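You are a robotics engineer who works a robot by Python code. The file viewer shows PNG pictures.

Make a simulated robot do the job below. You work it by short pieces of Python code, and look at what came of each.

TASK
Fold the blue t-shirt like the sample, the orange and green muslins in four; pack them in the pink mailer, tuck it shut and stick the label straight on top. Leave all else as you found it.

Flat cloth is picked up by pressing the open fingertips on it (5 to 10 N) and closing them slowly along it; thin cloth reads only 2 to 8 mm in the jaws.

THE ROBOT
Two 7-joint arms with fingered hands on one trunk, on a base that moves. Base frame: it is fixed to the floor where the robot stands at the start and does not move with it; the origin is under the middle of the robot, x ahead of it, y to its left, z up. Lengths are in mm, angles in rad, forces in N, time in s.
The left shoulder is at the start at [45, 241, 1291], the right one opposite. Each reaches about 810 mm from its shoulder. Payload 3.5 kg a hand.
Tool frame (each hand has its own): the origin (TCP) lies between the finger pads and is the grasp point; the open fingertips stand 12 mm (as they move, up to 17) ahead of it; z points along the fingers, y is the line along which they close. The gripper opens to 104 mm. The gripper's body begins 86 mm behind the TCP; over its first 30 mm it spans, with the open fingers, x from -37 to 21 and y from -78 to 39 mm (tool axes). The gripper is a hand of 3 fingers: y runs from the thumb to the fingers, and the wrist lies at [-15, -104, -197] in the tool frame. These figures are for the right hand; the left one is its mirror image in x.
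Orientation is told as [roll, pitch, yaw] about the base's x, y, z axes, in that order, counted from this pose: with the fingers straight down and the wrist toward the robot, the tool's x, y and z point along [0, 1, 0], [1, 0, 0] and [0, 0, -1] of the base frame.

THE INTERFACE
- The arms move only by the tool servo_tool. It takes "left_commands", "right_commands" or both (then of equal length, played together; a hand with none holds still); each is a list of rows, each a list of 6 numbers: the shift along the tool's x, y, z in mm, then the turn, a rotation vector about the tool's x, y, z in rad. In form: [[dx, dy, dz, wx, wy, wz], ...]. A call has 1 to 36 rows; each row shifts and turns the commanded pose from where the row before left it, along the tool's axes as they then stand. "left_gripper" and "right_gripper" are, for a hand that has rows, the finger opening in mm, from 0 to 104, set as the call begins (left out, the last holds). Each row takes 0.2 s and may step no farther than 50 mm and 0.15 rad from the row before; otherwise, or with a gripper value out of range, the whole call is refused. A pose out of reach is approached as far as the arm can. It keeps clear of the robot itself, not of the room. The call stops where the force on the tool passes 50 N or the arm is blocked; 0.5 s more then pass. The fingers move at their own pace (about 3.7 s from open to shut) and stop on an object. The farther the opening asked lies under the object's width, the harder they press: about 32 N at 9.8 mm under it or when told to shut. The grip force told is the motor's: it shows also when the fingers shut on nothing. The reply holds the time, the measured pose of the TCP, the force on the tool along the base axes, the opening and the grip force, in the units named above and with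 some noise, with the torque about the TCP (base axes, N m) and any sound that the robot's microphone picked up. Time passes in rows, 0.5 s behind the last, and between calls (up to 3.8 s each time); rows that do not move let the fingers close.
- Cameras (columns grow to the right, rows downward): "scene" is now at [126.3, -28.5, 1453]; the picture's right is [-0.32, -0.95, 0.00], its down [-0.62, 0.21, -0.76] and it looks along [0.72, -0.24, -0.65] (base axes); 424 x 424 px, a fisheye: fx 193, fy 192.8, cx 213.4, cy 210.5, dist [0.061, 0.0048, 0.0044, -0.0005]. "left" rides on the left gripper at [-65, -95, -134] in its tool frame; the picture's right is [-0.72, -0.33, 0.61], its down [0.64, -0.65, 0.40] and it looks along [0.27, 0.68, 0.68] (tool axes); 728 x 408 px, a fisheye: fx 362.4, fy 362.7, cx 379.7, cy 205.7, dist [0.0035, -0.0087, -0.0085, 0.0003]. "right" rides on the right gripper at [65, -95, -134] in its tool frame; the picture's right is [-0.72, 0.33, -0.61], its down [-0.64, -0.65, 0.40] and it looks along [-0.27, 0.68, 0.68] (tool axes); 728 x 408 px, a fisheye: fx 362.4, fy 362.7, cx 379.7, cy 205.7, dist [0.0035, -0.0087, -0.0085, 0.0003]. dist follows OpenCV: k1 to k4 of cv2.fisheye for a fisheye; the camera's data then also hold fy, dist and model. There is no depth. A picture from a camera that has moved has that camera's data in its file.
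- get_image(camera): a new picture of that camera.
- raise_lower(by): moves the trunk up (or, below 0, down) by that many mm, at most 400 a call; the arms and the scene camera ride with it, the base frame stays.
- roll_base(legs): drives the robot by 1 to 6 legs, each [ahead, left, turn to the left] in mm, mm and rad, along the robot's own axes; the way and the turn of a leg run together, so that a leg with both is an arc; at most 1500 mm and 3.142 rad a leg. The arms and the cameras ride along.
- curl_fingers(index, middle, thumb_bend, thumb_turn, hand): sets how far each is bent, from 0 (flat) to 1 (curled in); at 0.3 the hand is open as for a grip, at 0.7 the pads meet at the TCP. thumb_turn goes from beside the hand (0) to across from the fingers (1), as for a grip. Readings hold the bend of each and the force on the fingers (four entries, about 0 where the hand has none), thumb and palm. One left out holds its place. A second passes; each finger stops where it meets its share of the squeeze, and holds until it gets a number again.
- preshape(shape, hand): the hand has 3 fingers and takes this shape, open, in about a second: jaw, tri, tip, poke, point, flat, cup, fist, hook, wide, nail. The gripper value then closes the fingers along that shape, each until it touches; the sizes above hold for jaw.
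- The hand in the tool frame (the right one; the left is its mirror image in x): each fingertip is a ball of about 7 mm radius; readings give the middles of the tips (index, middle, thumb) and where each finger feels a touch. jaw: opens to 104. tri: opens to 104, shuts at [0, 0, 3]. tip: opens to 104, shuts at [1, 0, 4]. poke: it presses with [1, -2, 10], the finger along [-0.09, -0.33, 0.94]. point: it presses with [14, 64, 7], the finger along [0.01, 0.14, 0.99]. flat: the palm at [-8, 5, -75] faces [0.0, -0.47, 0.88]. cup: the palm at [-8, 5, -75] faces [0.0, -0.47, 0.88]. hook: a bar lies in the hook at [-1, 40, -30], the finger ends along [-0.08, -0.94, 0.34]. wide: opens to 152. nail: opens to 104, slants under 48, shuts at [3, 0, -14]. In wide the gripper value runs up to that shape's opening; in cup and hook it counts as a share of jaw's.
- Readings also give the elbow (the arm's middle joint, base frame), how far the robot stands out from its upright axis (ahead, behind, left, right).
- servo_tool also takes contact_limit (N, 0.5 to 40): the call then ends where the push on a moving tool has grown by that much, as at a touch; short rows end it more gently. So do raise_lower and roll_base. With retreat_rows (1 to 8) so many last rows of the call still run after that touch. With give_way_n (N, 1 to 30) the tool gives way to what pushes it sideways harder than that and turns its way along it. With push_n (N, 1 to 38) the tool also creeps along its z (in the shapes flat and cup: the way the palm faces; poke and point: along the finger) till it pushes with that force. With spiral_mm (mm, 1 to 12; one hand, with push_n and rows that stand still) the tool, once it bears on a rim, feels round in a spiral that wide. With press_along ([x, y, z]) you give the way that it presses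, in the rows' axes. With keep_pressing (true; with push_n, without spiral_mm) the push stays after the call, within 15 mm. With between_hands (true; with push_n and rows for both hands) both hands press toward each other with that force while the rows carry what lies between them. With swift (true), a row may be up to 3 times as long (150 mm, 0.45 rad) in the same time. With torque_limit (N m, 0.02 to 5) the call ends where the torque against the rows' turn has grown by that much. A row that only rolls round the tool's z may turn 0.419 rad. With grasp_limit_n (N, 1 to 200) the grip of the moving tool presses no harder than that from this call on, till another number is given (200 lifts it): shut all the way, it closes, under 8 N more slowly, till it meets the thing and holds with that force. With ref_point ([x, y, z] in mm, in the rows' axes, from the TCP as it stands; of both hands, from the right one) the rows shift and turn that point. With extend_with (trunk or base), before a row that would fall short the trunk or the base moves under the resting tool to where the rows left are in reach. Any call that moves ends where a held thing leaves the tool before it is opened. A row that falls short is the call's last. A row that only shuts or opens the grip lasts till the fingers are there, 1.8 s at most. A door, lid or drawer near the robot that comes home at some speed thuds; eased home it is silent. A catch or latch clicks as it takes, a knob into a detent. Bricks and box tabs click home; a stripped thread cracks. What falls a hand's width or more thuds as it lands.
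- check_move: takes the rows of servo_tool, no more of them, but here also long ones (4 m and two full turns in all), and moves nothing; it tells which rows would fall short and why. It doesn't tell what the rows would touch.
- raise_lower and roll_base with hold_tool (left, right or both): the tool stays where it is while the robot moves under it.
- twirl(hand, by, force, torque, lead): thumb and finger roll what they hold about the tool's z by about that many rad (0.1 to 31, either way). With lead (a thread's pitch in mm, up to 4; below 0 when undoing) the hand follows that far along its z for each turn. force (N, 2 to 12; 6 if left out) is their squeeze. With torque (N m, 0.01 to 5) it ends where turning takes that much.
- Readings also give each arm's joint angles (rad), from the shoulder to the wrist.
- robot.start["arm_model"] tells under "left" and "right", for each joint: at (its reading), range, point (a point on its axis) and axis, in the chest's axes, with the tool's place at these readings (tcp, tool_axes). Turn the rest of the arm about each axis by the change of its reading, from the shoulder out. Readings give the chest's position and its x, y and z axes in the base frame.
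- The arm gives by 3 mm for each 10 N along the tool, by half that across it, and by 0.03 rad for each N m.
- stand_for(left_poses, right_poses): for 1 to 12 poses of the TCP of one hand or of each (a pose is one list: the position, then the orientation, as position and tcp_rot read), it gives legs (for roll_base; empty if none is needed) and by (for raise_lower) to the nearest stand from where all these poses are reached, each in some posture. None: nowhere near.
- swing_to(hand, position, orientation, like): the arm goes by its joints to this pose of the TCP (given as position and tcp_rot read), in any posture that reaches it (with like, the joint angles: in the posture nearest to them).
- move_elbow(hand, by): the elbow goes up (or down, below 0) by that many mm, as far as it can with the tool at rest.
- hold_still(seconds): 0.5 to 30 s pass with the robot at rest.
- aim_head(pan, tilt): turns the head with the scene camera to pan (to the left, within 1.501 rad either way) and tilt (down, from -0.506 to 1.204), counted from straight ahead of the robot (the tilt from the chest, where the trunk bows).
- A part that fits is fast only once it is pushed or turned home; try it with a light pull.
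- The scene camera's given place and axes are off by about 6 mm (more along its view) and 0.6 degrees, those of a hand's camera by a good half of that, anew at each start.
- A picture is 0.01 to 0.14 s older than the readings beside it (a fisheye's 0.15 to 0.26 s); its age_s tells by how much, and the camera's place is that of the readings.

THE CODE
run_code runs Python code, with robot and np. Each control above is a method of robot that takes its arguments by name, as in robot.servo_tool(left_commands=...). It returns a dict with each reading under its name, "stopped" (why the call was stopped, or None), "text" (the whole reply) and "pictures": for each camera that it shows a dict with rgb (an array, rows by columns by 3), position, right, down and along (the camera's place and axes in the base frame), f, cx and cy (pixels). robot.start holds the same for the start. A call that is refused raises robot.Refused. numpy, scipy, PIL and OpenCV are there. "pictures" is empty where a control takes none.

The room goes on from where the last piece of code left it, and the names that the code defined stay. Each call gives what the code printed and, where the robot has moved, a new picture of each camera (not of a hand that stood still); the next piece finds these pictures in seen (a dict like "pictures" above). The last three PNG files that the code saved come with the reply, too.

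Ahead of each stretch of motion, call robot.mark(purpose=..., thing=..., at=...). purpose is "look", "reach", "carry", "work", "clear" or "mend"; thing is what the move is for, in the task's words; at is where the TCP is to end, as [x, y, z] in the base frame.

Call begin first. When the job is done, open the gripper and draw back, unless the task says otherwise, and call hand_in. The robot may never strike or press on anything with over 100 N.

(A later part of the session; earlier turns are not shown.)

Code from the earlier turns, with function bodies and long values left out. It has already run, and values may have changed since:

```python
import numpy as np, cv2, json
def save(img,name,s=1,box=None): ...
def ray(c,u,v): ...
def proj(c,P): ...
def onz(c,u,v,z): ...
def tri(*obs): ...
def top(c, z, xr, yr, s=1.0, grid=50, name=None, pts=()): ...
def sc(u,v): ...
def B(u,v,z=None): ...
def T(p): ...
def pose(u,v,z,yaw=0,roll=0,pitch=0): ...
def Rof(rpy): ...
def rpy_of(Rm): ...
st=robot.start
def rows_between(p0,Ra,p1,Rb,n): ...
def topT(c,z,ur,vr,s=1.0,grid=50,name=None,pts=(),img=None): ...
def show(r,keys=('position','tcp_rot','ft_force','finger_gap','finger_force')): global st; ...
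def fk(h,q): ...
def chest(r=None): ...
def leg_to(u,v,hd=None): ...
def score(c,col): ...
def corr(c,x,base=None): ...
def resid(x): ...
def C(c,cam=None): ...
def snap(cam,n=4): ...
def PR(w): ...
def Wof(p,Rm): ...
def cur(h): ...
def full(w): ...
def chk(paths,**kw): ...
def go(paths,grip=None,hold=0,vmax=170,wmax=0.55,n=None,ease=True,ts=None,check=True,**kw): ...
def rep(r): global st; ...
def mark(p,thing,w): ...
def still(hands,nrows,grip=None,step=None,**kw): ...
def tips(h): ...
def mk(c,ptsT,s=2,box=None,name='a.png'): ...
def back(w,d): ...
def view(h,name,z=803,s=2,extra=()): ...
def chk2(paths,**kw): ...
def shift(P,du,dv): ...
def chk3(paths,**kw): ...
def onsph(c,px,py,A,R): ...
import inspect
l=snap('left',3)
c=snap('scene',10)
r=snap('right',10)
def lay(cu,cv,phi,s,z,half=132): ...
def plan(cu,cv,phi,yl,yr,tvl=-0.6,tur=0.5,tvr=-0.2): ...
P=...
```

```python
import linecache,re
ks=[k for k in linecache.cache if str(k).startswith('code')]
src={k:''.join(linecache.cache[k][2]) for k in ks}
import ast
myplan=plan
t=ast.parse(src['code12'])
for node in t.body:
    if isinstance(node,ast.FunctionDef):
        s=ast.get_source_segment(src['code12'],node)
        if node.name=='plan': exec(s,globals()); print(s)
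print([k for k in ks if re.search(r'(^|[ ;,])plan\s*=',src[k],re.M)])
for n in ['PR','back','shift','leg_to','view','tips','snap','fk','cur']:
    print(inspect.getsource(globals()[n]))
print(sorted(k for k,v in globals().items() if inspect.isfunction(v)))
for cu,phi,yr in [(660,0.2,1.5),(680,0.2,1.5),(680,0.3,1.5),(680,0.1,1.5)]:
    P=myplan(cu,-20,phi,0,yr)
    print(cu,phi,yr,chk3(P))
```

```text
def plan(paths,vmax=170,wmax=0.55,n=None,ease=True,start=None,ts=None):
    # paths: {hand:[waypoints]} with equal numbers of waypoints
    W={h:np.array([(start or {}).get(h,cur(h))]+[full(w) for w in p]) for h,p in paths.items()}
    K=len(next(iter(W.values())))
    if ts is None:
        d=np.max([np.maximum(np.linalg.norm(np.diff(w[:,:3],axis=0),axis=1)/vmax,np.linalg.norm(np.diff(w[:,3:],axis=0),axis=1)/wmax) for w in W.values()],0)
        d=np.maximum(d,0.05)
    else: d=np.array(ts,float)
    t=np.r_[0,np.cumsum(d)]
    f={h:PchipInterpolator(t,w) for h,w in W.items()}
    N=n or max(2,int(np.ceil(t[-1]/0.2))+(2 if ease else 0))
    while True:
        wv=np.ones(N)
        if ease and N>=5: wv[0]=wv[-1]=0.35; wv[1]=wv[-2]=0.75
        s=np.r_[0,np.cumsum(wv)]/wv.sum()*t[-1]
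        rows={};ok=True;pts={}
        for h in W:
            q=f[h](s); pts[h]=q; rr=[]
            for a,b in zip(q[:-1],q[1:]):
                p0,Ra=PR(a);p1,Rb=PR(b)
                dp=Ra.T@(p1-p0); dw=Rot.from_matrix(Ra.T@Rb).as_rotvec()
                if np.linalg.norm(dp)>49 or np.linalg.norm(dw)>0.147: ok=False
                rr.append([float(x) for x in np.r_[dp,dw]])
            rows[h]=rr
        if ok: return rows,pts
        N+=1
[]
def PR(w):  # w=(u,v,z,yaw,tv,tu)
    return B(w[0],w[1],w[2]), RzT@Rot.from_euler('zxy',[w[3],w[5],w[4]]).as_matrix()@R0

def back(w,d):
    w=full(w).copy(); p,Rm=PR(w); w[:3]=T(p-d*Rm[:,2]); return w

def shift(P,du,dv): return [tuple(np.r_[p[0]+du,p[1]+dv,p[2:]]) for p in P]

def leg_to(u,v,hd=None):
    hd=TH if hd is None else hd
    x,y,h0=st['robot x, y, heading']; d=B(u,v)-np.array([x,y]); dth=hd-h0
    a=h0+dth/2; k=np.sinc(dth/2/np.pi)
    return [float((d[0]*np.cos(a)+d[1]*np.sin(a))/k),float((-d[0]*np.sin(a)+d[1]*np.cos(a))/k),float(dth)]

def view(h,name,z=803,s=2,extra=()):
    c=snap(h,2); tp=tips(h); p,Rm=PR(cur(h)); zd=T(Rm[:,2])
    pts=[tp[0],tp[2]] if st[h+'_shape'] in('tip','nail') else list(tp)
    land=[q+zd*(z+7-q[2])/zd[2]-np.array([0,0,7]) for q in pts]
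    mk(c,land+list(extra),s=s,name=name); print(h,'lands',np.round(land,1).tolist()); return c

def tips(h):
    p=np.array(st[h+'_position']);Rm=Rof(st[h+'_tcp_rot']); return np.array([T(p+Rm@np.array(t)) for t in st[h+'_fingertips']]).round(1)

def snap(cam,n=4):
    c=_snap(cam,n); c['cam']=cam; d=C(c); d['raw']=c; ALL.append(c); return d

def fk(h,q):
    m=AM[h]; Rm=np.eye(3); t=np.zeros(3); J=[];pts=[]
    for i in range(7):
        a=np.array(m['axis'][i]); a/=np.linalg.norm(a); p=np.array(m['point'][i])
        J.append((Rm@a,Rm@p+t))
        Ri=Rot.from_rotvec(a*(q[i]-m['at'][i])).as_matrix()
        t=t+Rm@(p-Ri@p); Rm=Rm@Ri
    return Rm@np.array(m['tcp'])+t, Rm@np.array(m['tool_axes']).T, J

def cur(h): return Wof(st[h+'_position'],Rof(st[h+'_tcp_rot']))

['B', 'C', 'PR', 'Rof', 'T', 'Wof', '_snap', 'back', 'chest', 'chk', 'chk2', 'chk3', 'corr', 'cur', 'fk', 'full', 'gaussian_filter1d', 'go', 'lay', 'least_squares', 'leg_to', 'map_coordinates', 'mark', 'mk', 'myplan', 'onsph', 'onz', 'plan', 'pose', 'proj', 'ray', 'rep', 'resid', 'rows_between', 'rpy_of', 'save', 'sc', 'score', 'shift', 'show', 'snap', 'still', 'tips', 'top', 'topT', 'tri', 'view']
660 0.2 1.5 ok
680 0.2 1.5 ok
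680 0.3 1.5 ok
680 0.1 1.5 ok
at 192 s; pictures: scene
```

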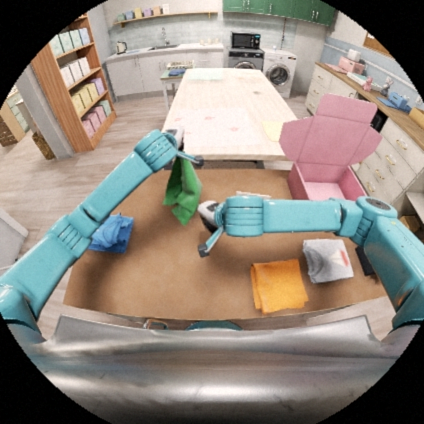

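```python
P={'left':[(790,0,1013,0,-0.3,0),(792,8,1014,0,-0.2,0)],
   'right':[(640,-35,875,0.6,0,0),(694,17,838,0.65,0,0)]}
mark('reach','green muslin',(699,19,812))
go(P,vmax=140,grip={'right':24})
r=view('right','r.png',z=803,s=2)
r=snap('right',5)
topT(r,806,(630,770),(-40,100),6,grid=20,name='t.png',pts=[t for t in tips('right')[[0,2]]])
print(tips('right'))
```

```text
l [ 791.8    8.7 1014. ] ang[ 0.  -0.2  0. ] F[-0.9  0.7 -1. ] gap 7.2 gf 13.5 ff [0.1, 0.1, 0.1]
  r [692.9  17.2 836.9] ang[0.65 0.01 0.  ] F[ 0.1 -0.  -0.1] gap 23.2 gf 0.0 ff [0.0, 0.1, 0.0]
right lands [[707.5, 28.7, 803.0], [676.5, 5.0, 803.0]]
[[707.7  28.6 833. ]
 [695.6   7.6 883.9]
 [676.7   4.9 834. ]]
at 195 s; pictures: scene, right, left, r.png, t.png
```

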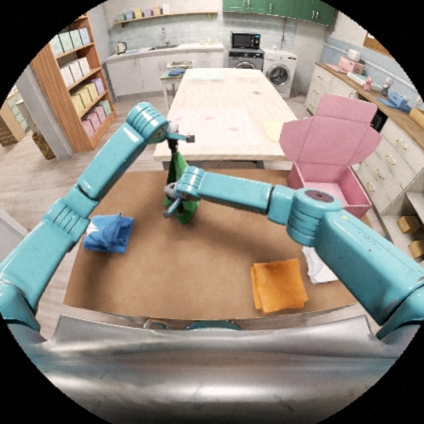

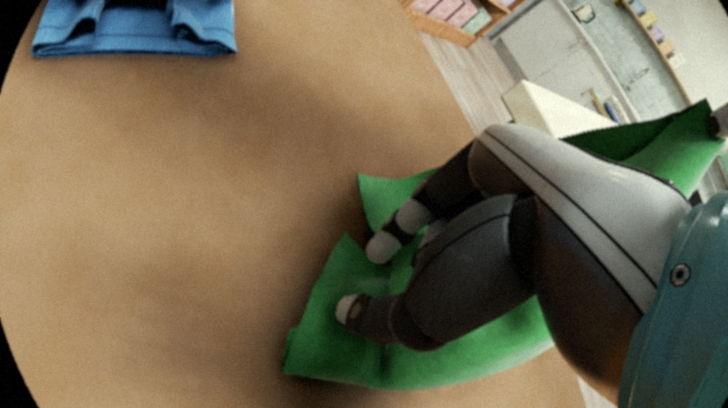

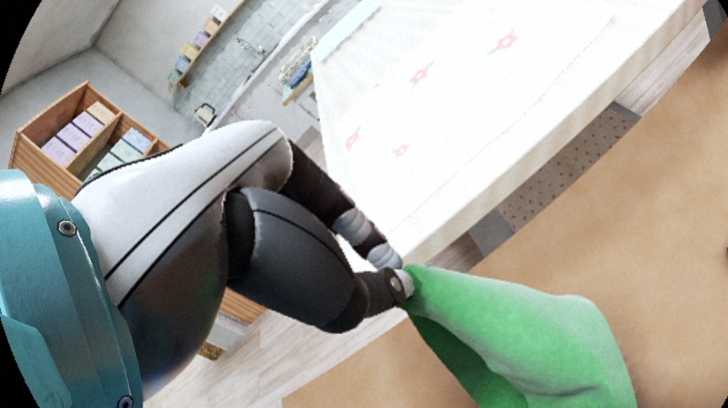

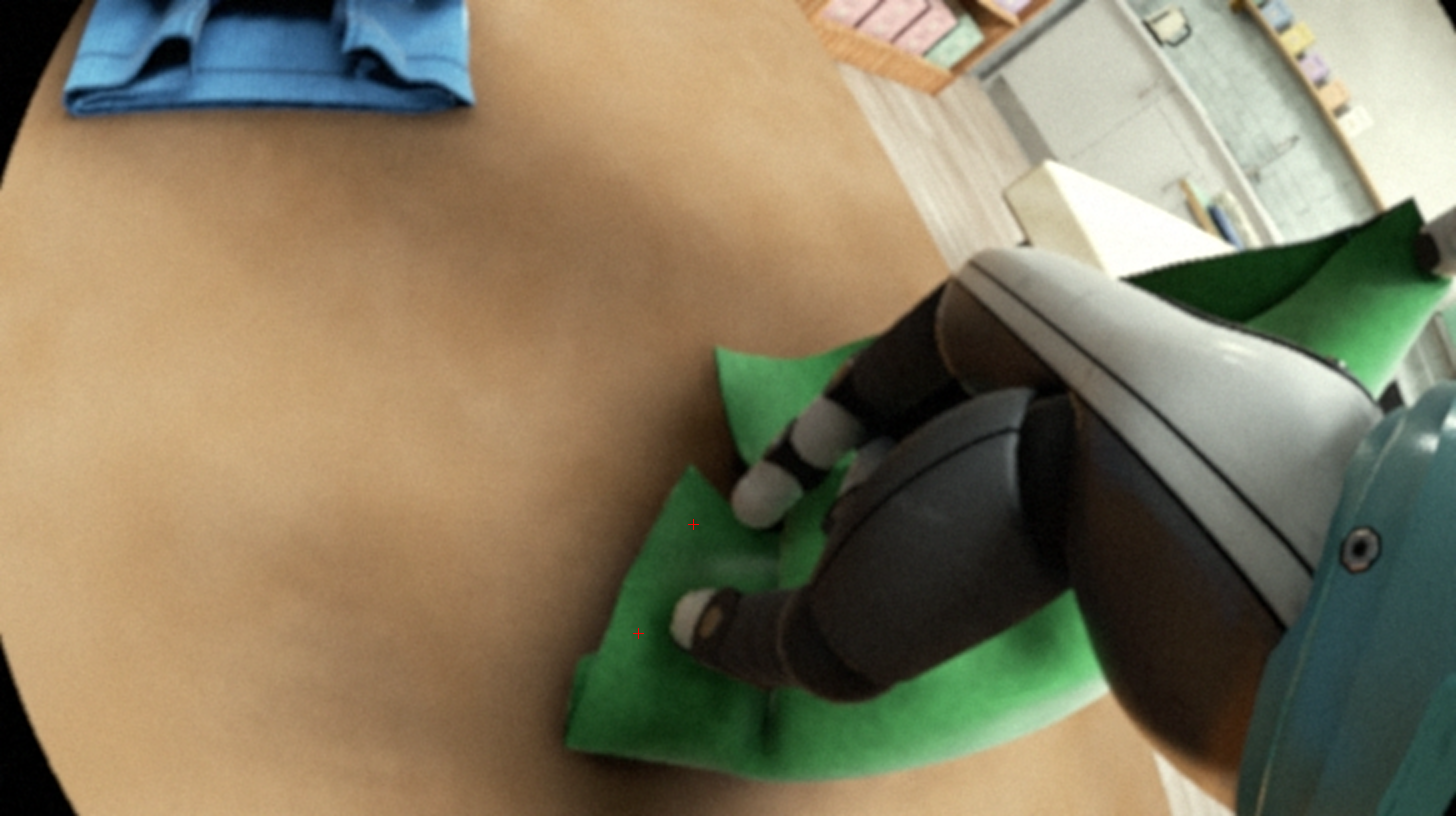

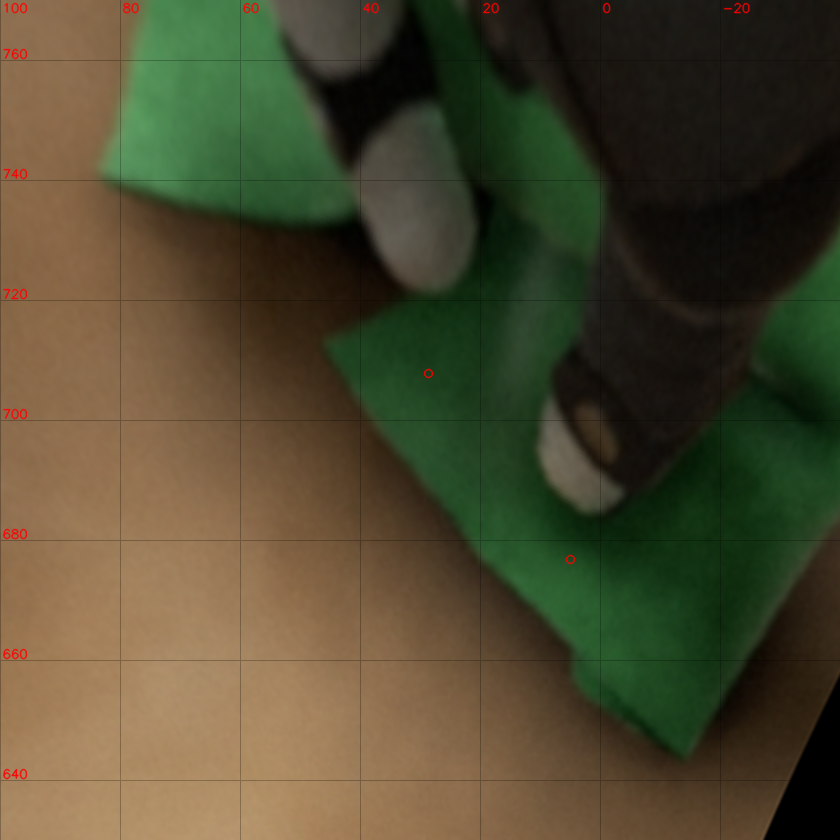

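```python
go({'right':[(698.4,21.8,822,0.52,0,0)]},vmax=80)
still(['right'],6,step={'right':[[0,0,4,0,0,0],[0,0,3,0,0,0]]},push_n=6)
print(tips('right'))
r=snap('right',2); save(r['rgb'],'r0.png',2)
still(['right'],7,grip={'right':0},push_n=6,grasp_limit_n=13)
print(st['right_fingertips'])
r=snap('right',3); save(r['rgb'],'r.png',2)
```

```text
l [ 791.8    8.8 1013.8] ang[ 0.  -0.2  0. ] F[-0.7  0.5 -0.4] gap 7.2 gf 12.9 ff [0.0, 0.1, 0.0]
  r [698.9  21.  822. ] ang[ 0.52 -0.   -0.  ] F[ 0.1 -0.3  0.2] gap 23.2 gf 0.0 ff [0.0, 0.0, 0.0]
  l [ 791.8    8.1 1013.6] ang[ 0.  -0.2  0. ] F[-1.   1.6 -0.7] gap 7.2 gf 12.7 ff [0.0, 0.1, 0.1]
  r [698.2  21.2 814.6] ang[ 0.52 -0.   -0.  ] F[ 0.6 -0.8  4.4] gap 25.1 gf 0.0 ff [0.1, 0.0, 0.1]
[[714.4  30.4 810.8]
 [699.1  11.5 861.6]
 [680.5  11.2 811.6]]
  l [ 791.5    8.3 1014. ] ang[-0.  -0.2  0. ] F[-0.8  1.3 -1. ] gap 7.2 gf 13.1 ff [0.1, 0.0, 0.1]
  r [698.1  22.4 815.4] ang[ 0.52 -0.01  0.  ] F[-1.3 -0.2  6.4] gap 0.0 gf 13.2 ff [0.0, 0.0, 0.0]
[[1.5, 3.4, 4.6], [-9.1, -2.5, -57.7], [-1.2, -10.2, 4.3]]
at 201 s; pictures: scene, right, r0.png, r.png
```

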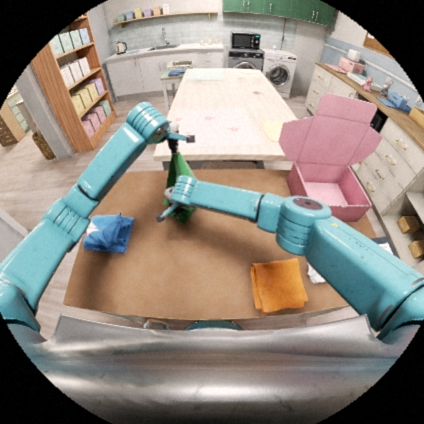

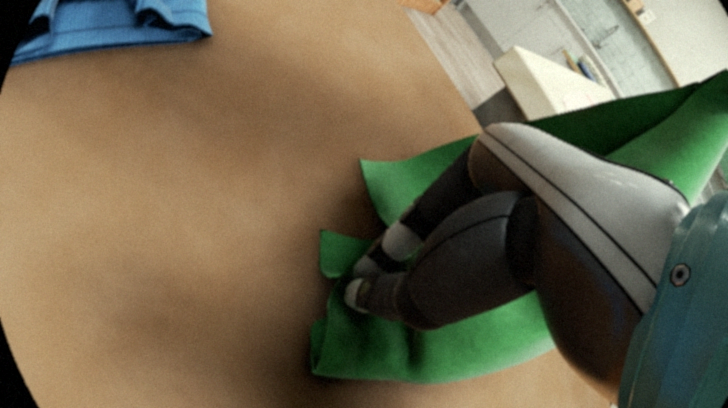

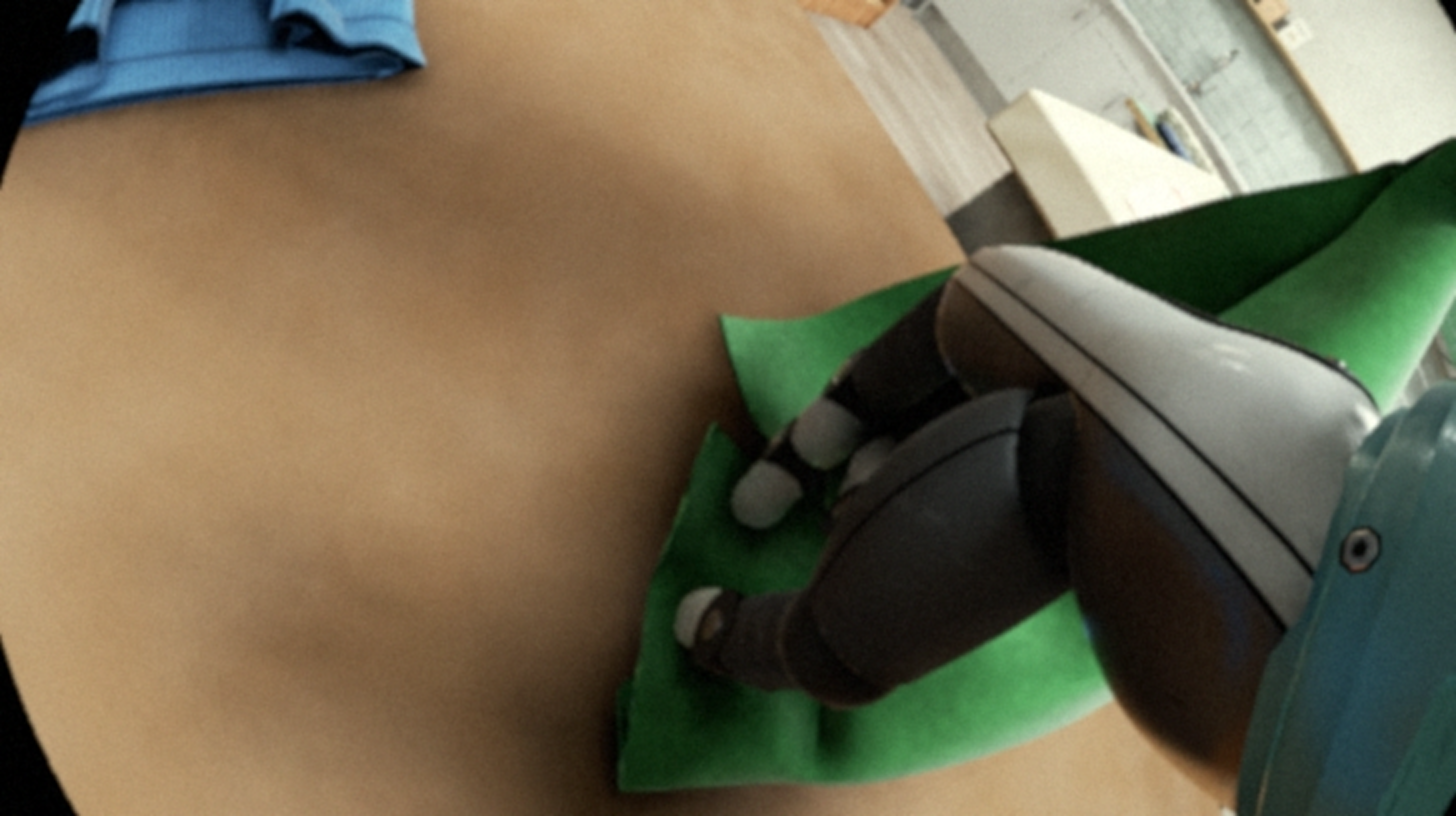

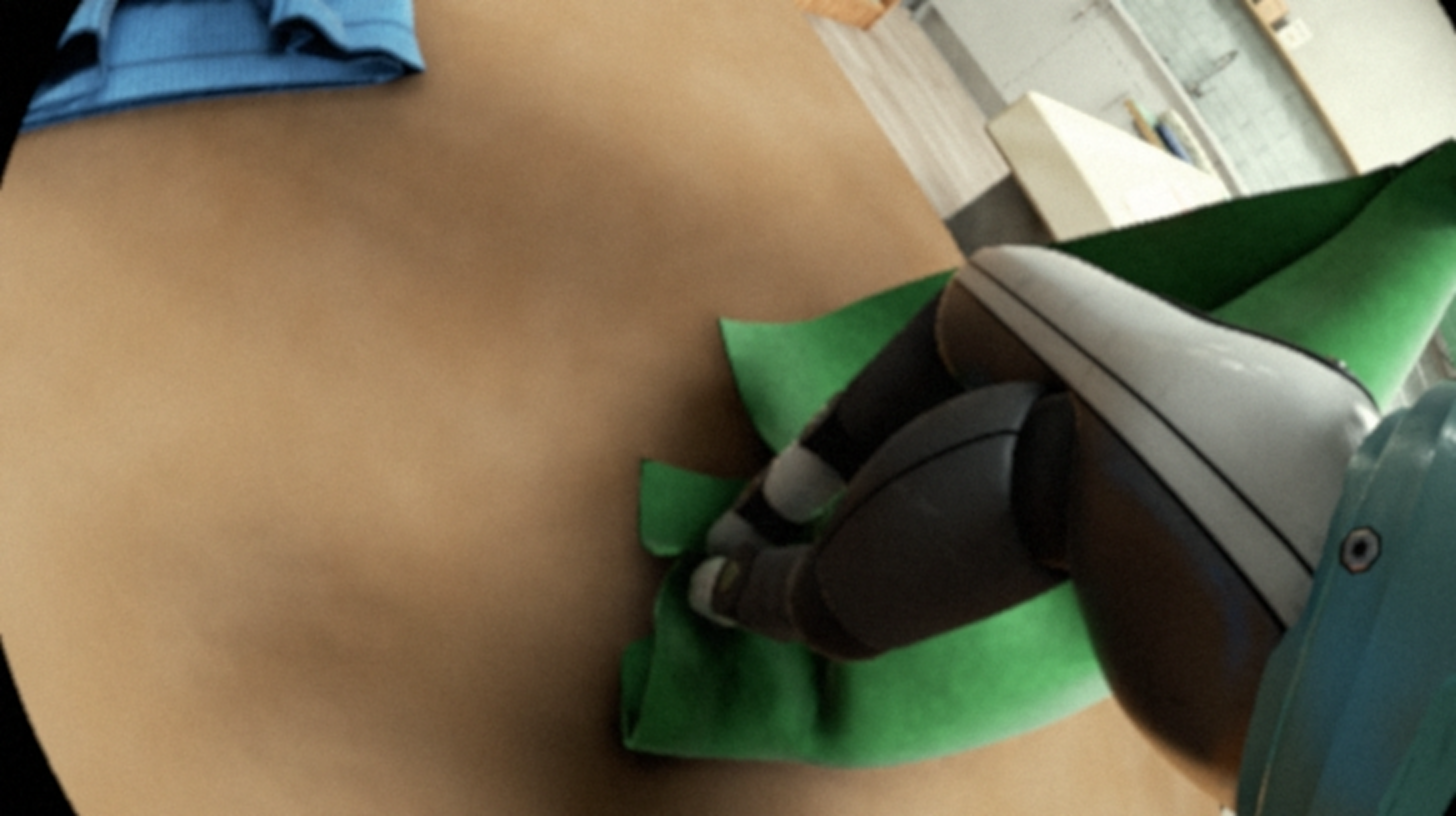

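```python
mark('work','green muslin',(685,20,855))
go({'right':[(688,20,855,0.62,0,0.03)]},vmax=90)
print(st['right_fingertips'])
r=snap('right',3); save(r['rgb'],'r.png',2)
```

```text
l [ 792.     8.5 1013.6] ang[ 0.  -0.2  0. ] F[-0.9  1.3 -0.7] gap 7.2 gf 12.9 ff [0.0, 0.0, 0.0]
  r [688.   18.8 852.7] ang[0.62 0.   0.03] F[ 0.3  0.2 -0.4] gap 0.0 gf 13.0 ff [0.0, 0.0, 0.0]
[[1.5, 3.4, 4.6], [-9.1, -2.5, -57.7], [-1.2, -10.2, 4.3]]
at 202 s; pictures: scene, right, r.png
```

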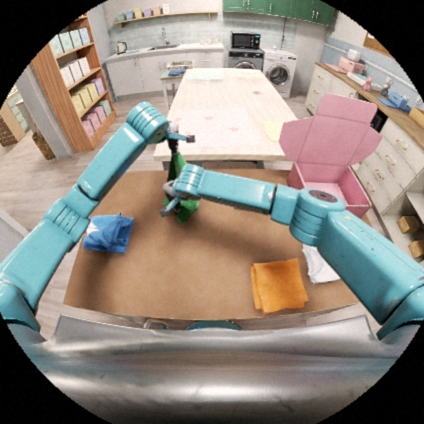

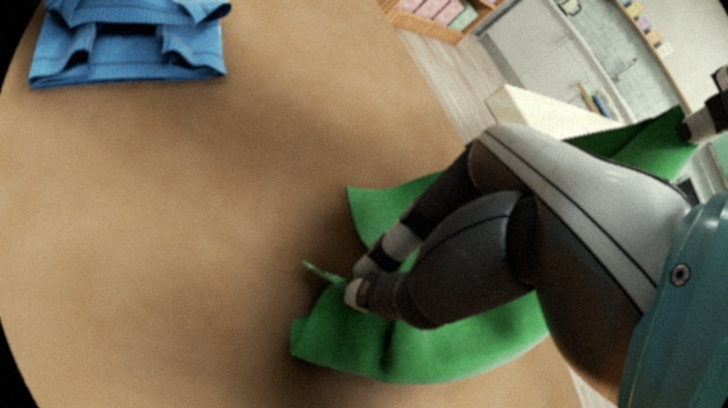

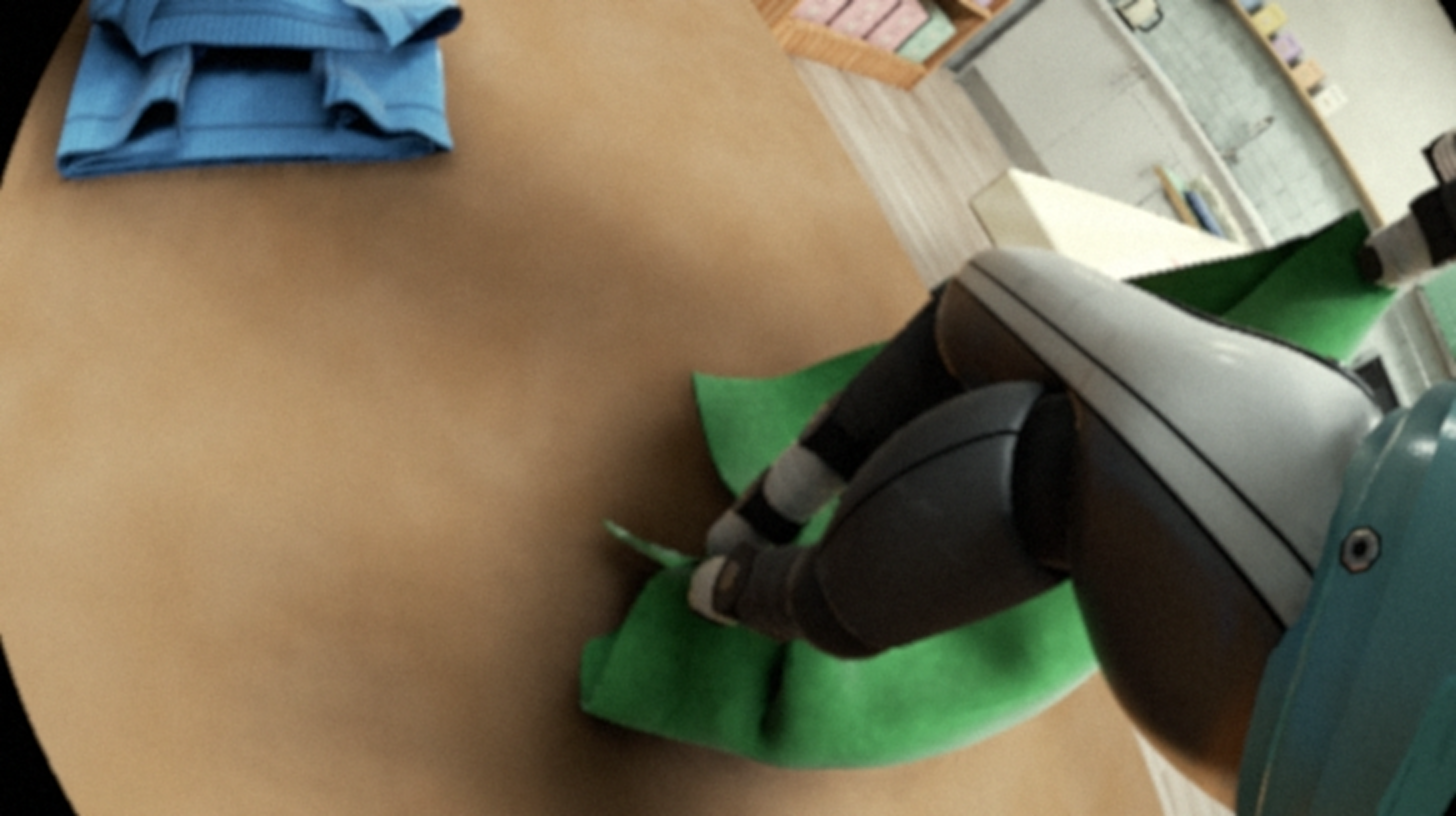

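```python
CU,CV,PHI=670,-20,0.25
a,b=lay(CU,CV,PHI,125,1118,134)
P={'left':[(792,45,1055,0,-0.4,0),(780,95,1100,0,-0.55,0),a+(0,-0.62,0)],
   'right':[(625,20,930,0.95,0,0.15),(545,45,1040,1.3,-0.12,0.38),b+(1.5,-0.2,0.5)]}
print(a,b,chk3(P))
mark('work','green muslin',b)
go(P,vmax=160)
print(st['right_fingertips'])
```

```text
(np.float64(768.908769602411), np.float64(134.26618325393667), 1118) (np.float64(509.2402405839582), np.float64(67.96192217372452), 1118) ok
  l [ 766.7  133.8 1118.1] ang[ 0.   -0.62 -0.  ] F[-6.5 -0.7 -1.4] gap 7.2 gf 13.0 ff [0.0, 0.1, 0.1]
  r [ 511.1   66.8 1118.2] ang[ 1.5 -0.2  0.5] F[ 6.6  0.9 -0.9] gap 0.0 gf 12.9 ff [0.1, 0.0, 0.0]
[[1.5, 3.4, 4.6], [-9.1, -2.5, -57.7], [-1.8, -8.5, 3.6]]
at 206 s; pictures: scene, right, left
```

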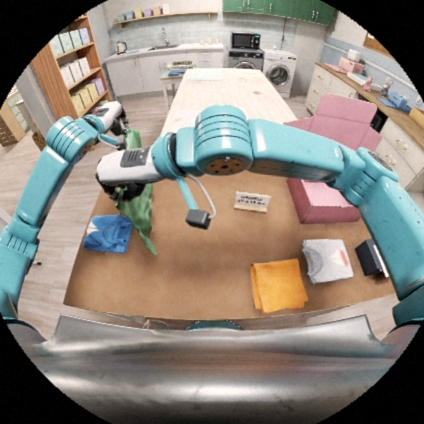

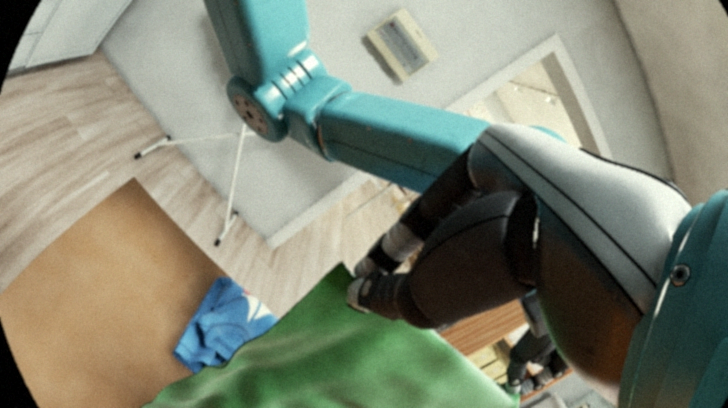

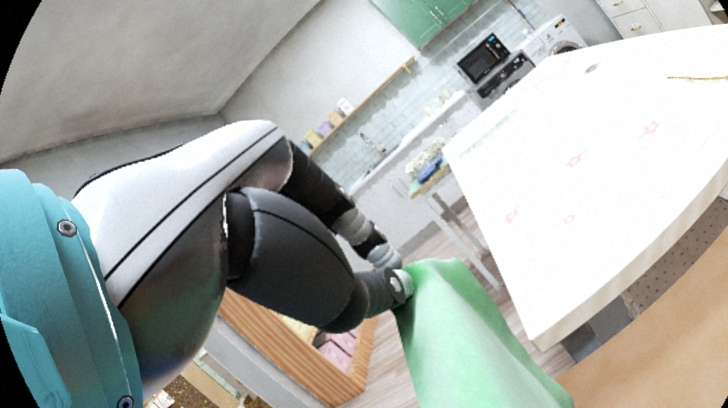

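```python
c=snap('scene',6); r=snap('right',3); l=snap('left',3)
save(c['rgb'],'s.png',6,(70,100,200,275))
save(l['rgb'],'l.png',1.6)
save(r['rgb'],'r.png',1.8)
```

```text
at 208 s; pictures: s.png, l.png, r.png
```

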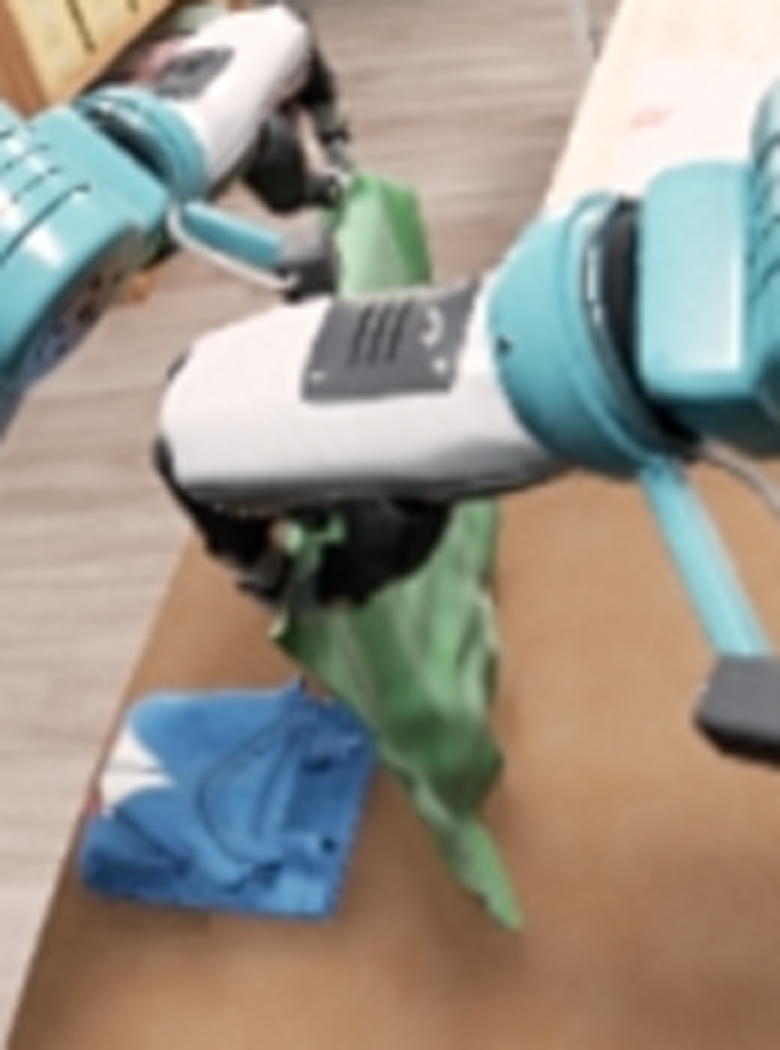

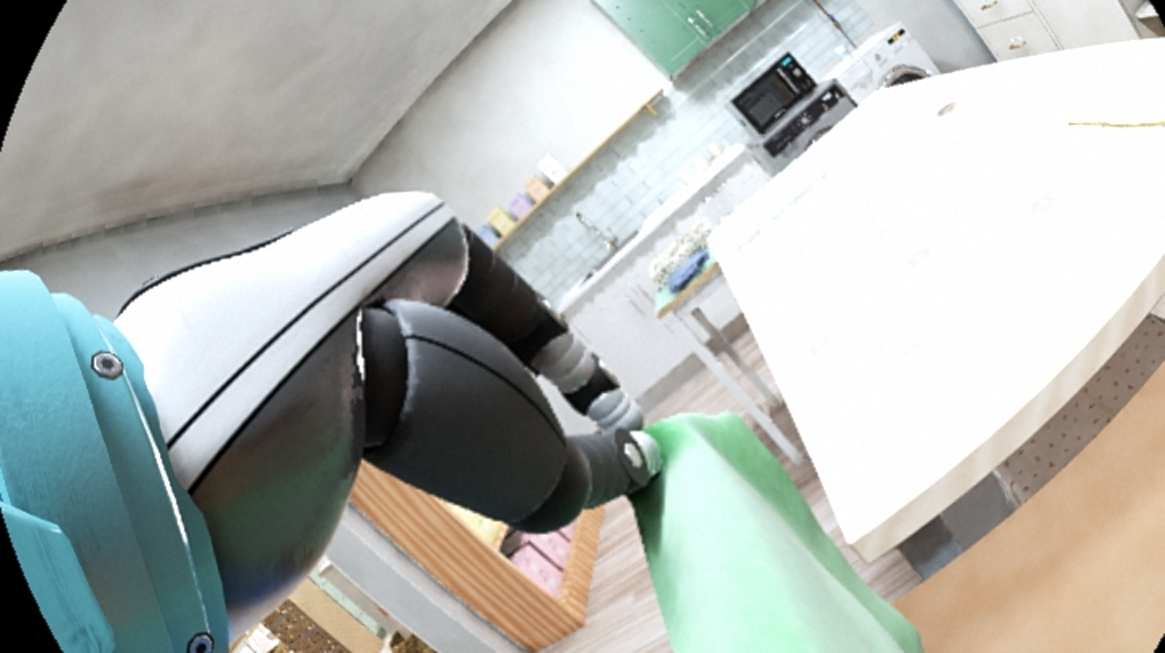

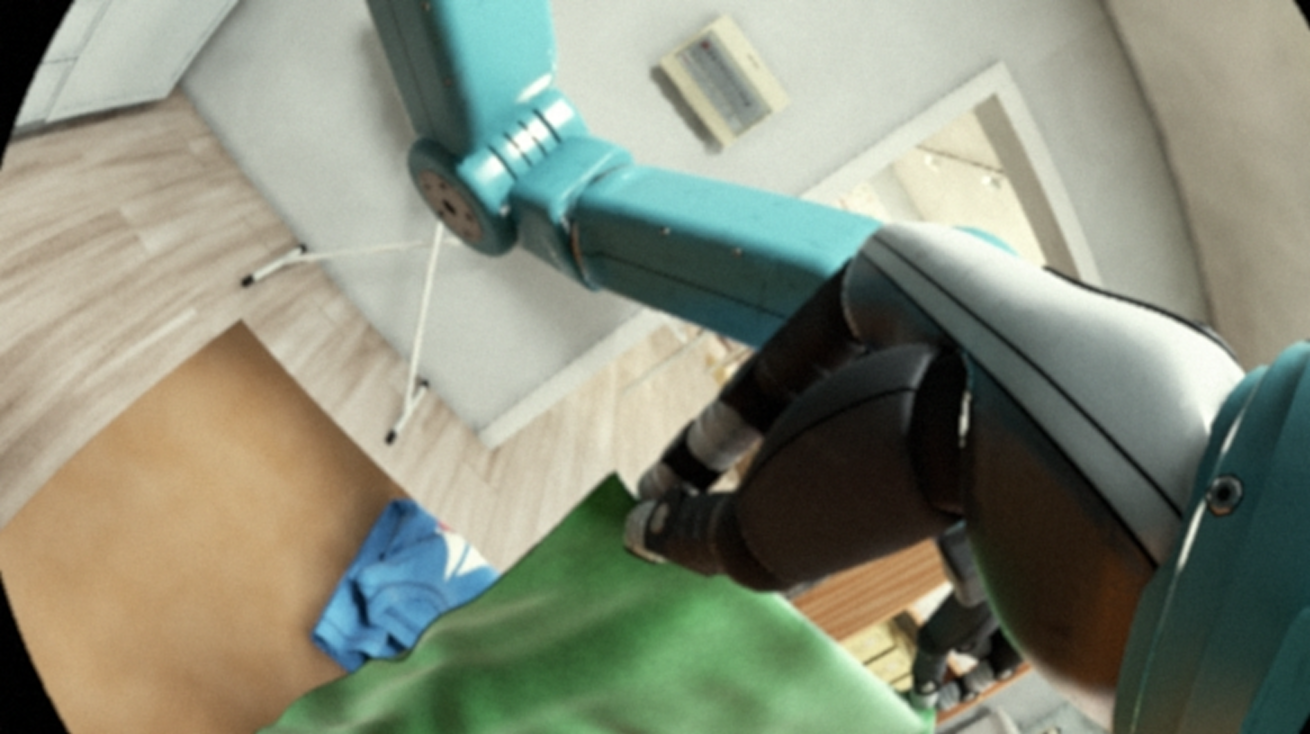

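```python
L=[];R=[]
for s,z,f in [(95,1088,.95),(20,1035,.8),(-60,985,.6),(-130,948,.45)]:
    a,b=lay(CU,CV,PHI,s,z,127)
    L.append(a+(0,-0.62*f,0)); R.append(b+(1.55,-0.2*f,0.5*f))
P={'left':L,'right':R}
print(chk3(P))
mark('work','green muslin',R[-1][:3])
go(P,vmax=130)
c=snap('scene',6); r=snap('right',3); l=snap('left',3)
save(l['rgb'],'l.png',1.6)
save(r['rgb'],'r.png',1.8)
topT(c,802,(440,940),(-220,230),2,grid=50,name='t.png')
```

```text
ok
  l [ 826.3 -113.   947.3] ang[-0.01 -0.28  0.01] F[-1.4  0.5 -0.2] gap 7.2 gf 12.8 ff [0.0, 0.0, 0.1]
  r [ 577.7 -177.9  948.4] ang[ 1.56 -0.09  0.23] F[ 1.2  0.2 -0.2] gap 0.0 gf 13.0 ff [0.0, 0.0, 0.1]
at 211 s; pictures: scene, right, left, l.png, r.png, t.png
```

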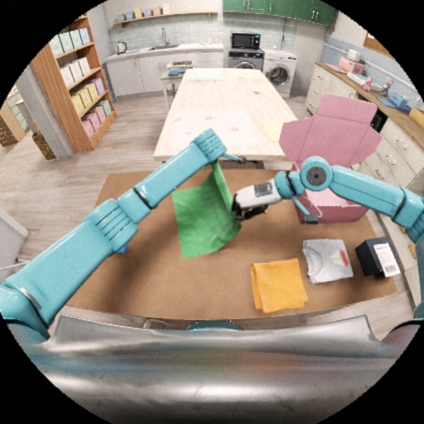

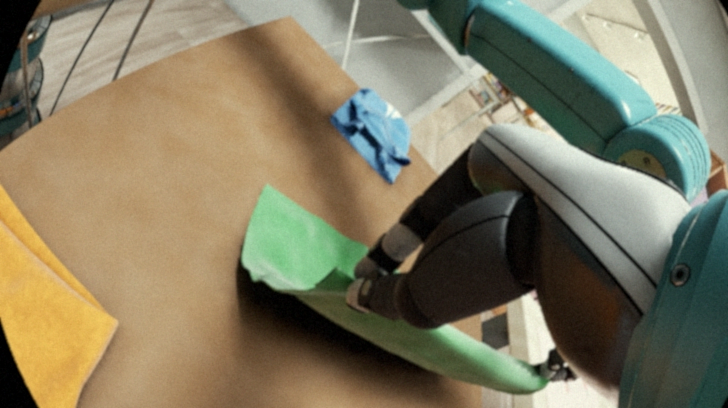

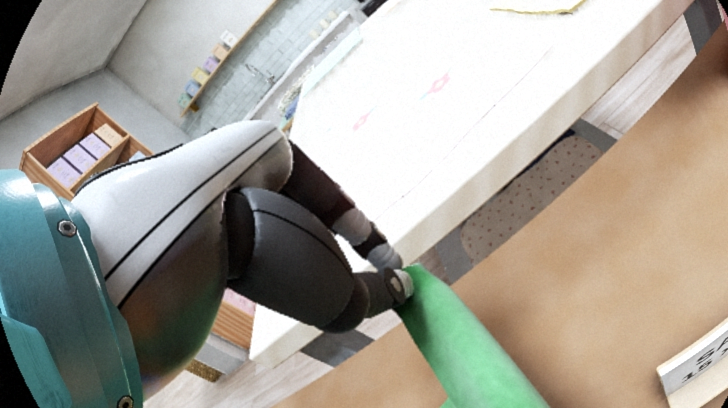

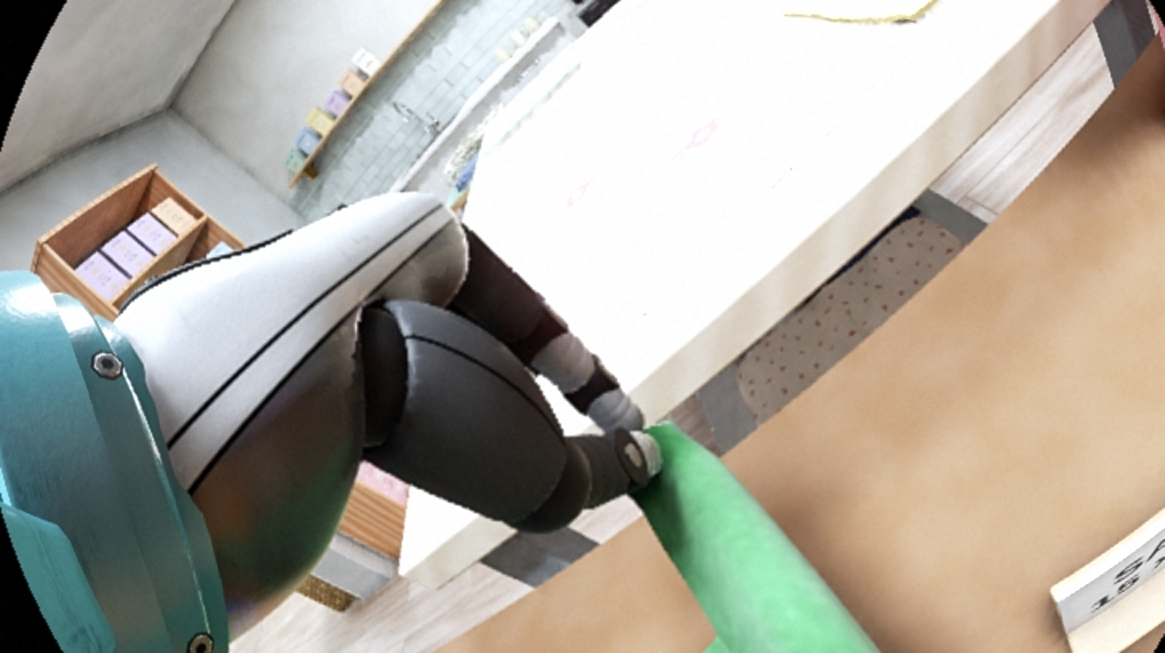

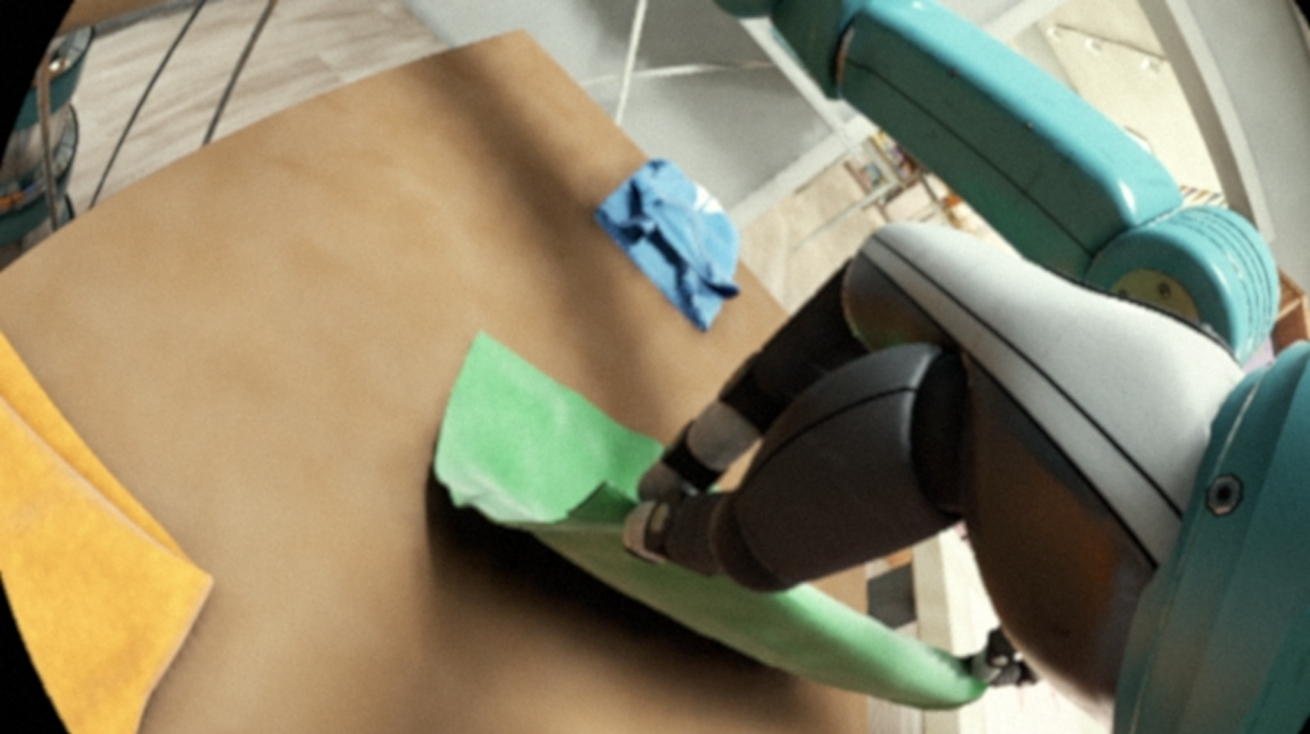

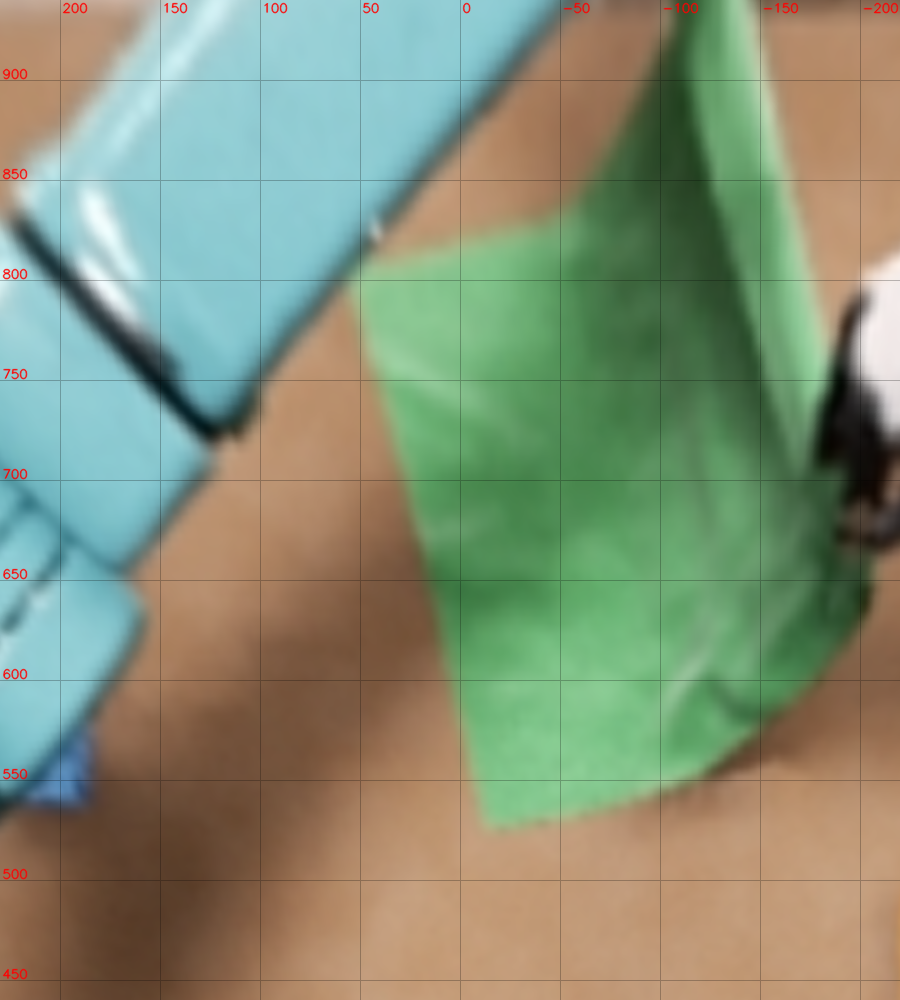

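```python
CU,CV,PHI=663,21,0.235
L=[];R=[]
for s,z,f in [(-126,926,.35),(-72,903,.2),(-32,862,.05),(-24,836,0)]:
    a,b=lay(CU,CV,PHI,s,z,127)
    L.append(a+(0.05,-0.62*f,0)); R.append(b+(1.6,-0.2*f,0.5*f))
P={'left':L,'right':R}
print(chk3(P))
mark('work','green muslin',R[-1][:3])
go(P,vmax=110)
c=snap('scene',6); r=snap('right',3); l=snap('left',3)
save(l['rgb'],'l.png',1.6)
save(r['rgb'],'r.png',1.8)
topT(c,804,(440,940),(-220,230),2,grid=50,name='t.png')
```

```text
ok
  l [792.3  26.6 835.6] ang[ 0.05  0.   -0.  ] F[-0.4  1.2  0.2] gap 7.2 gf 13.0 ff [0.0, 0.0, 0.0]
  r [544.9 -32.6 834.6] ang[ 1.59  0.   -0.  ] F[-0.1 -0.2  0. ] gap 0.0 gf 13.3 ff [0.0, 0.0, 0.0]
at 214 s; pictures: scene, right, left, l.png, r.png, t.png
```

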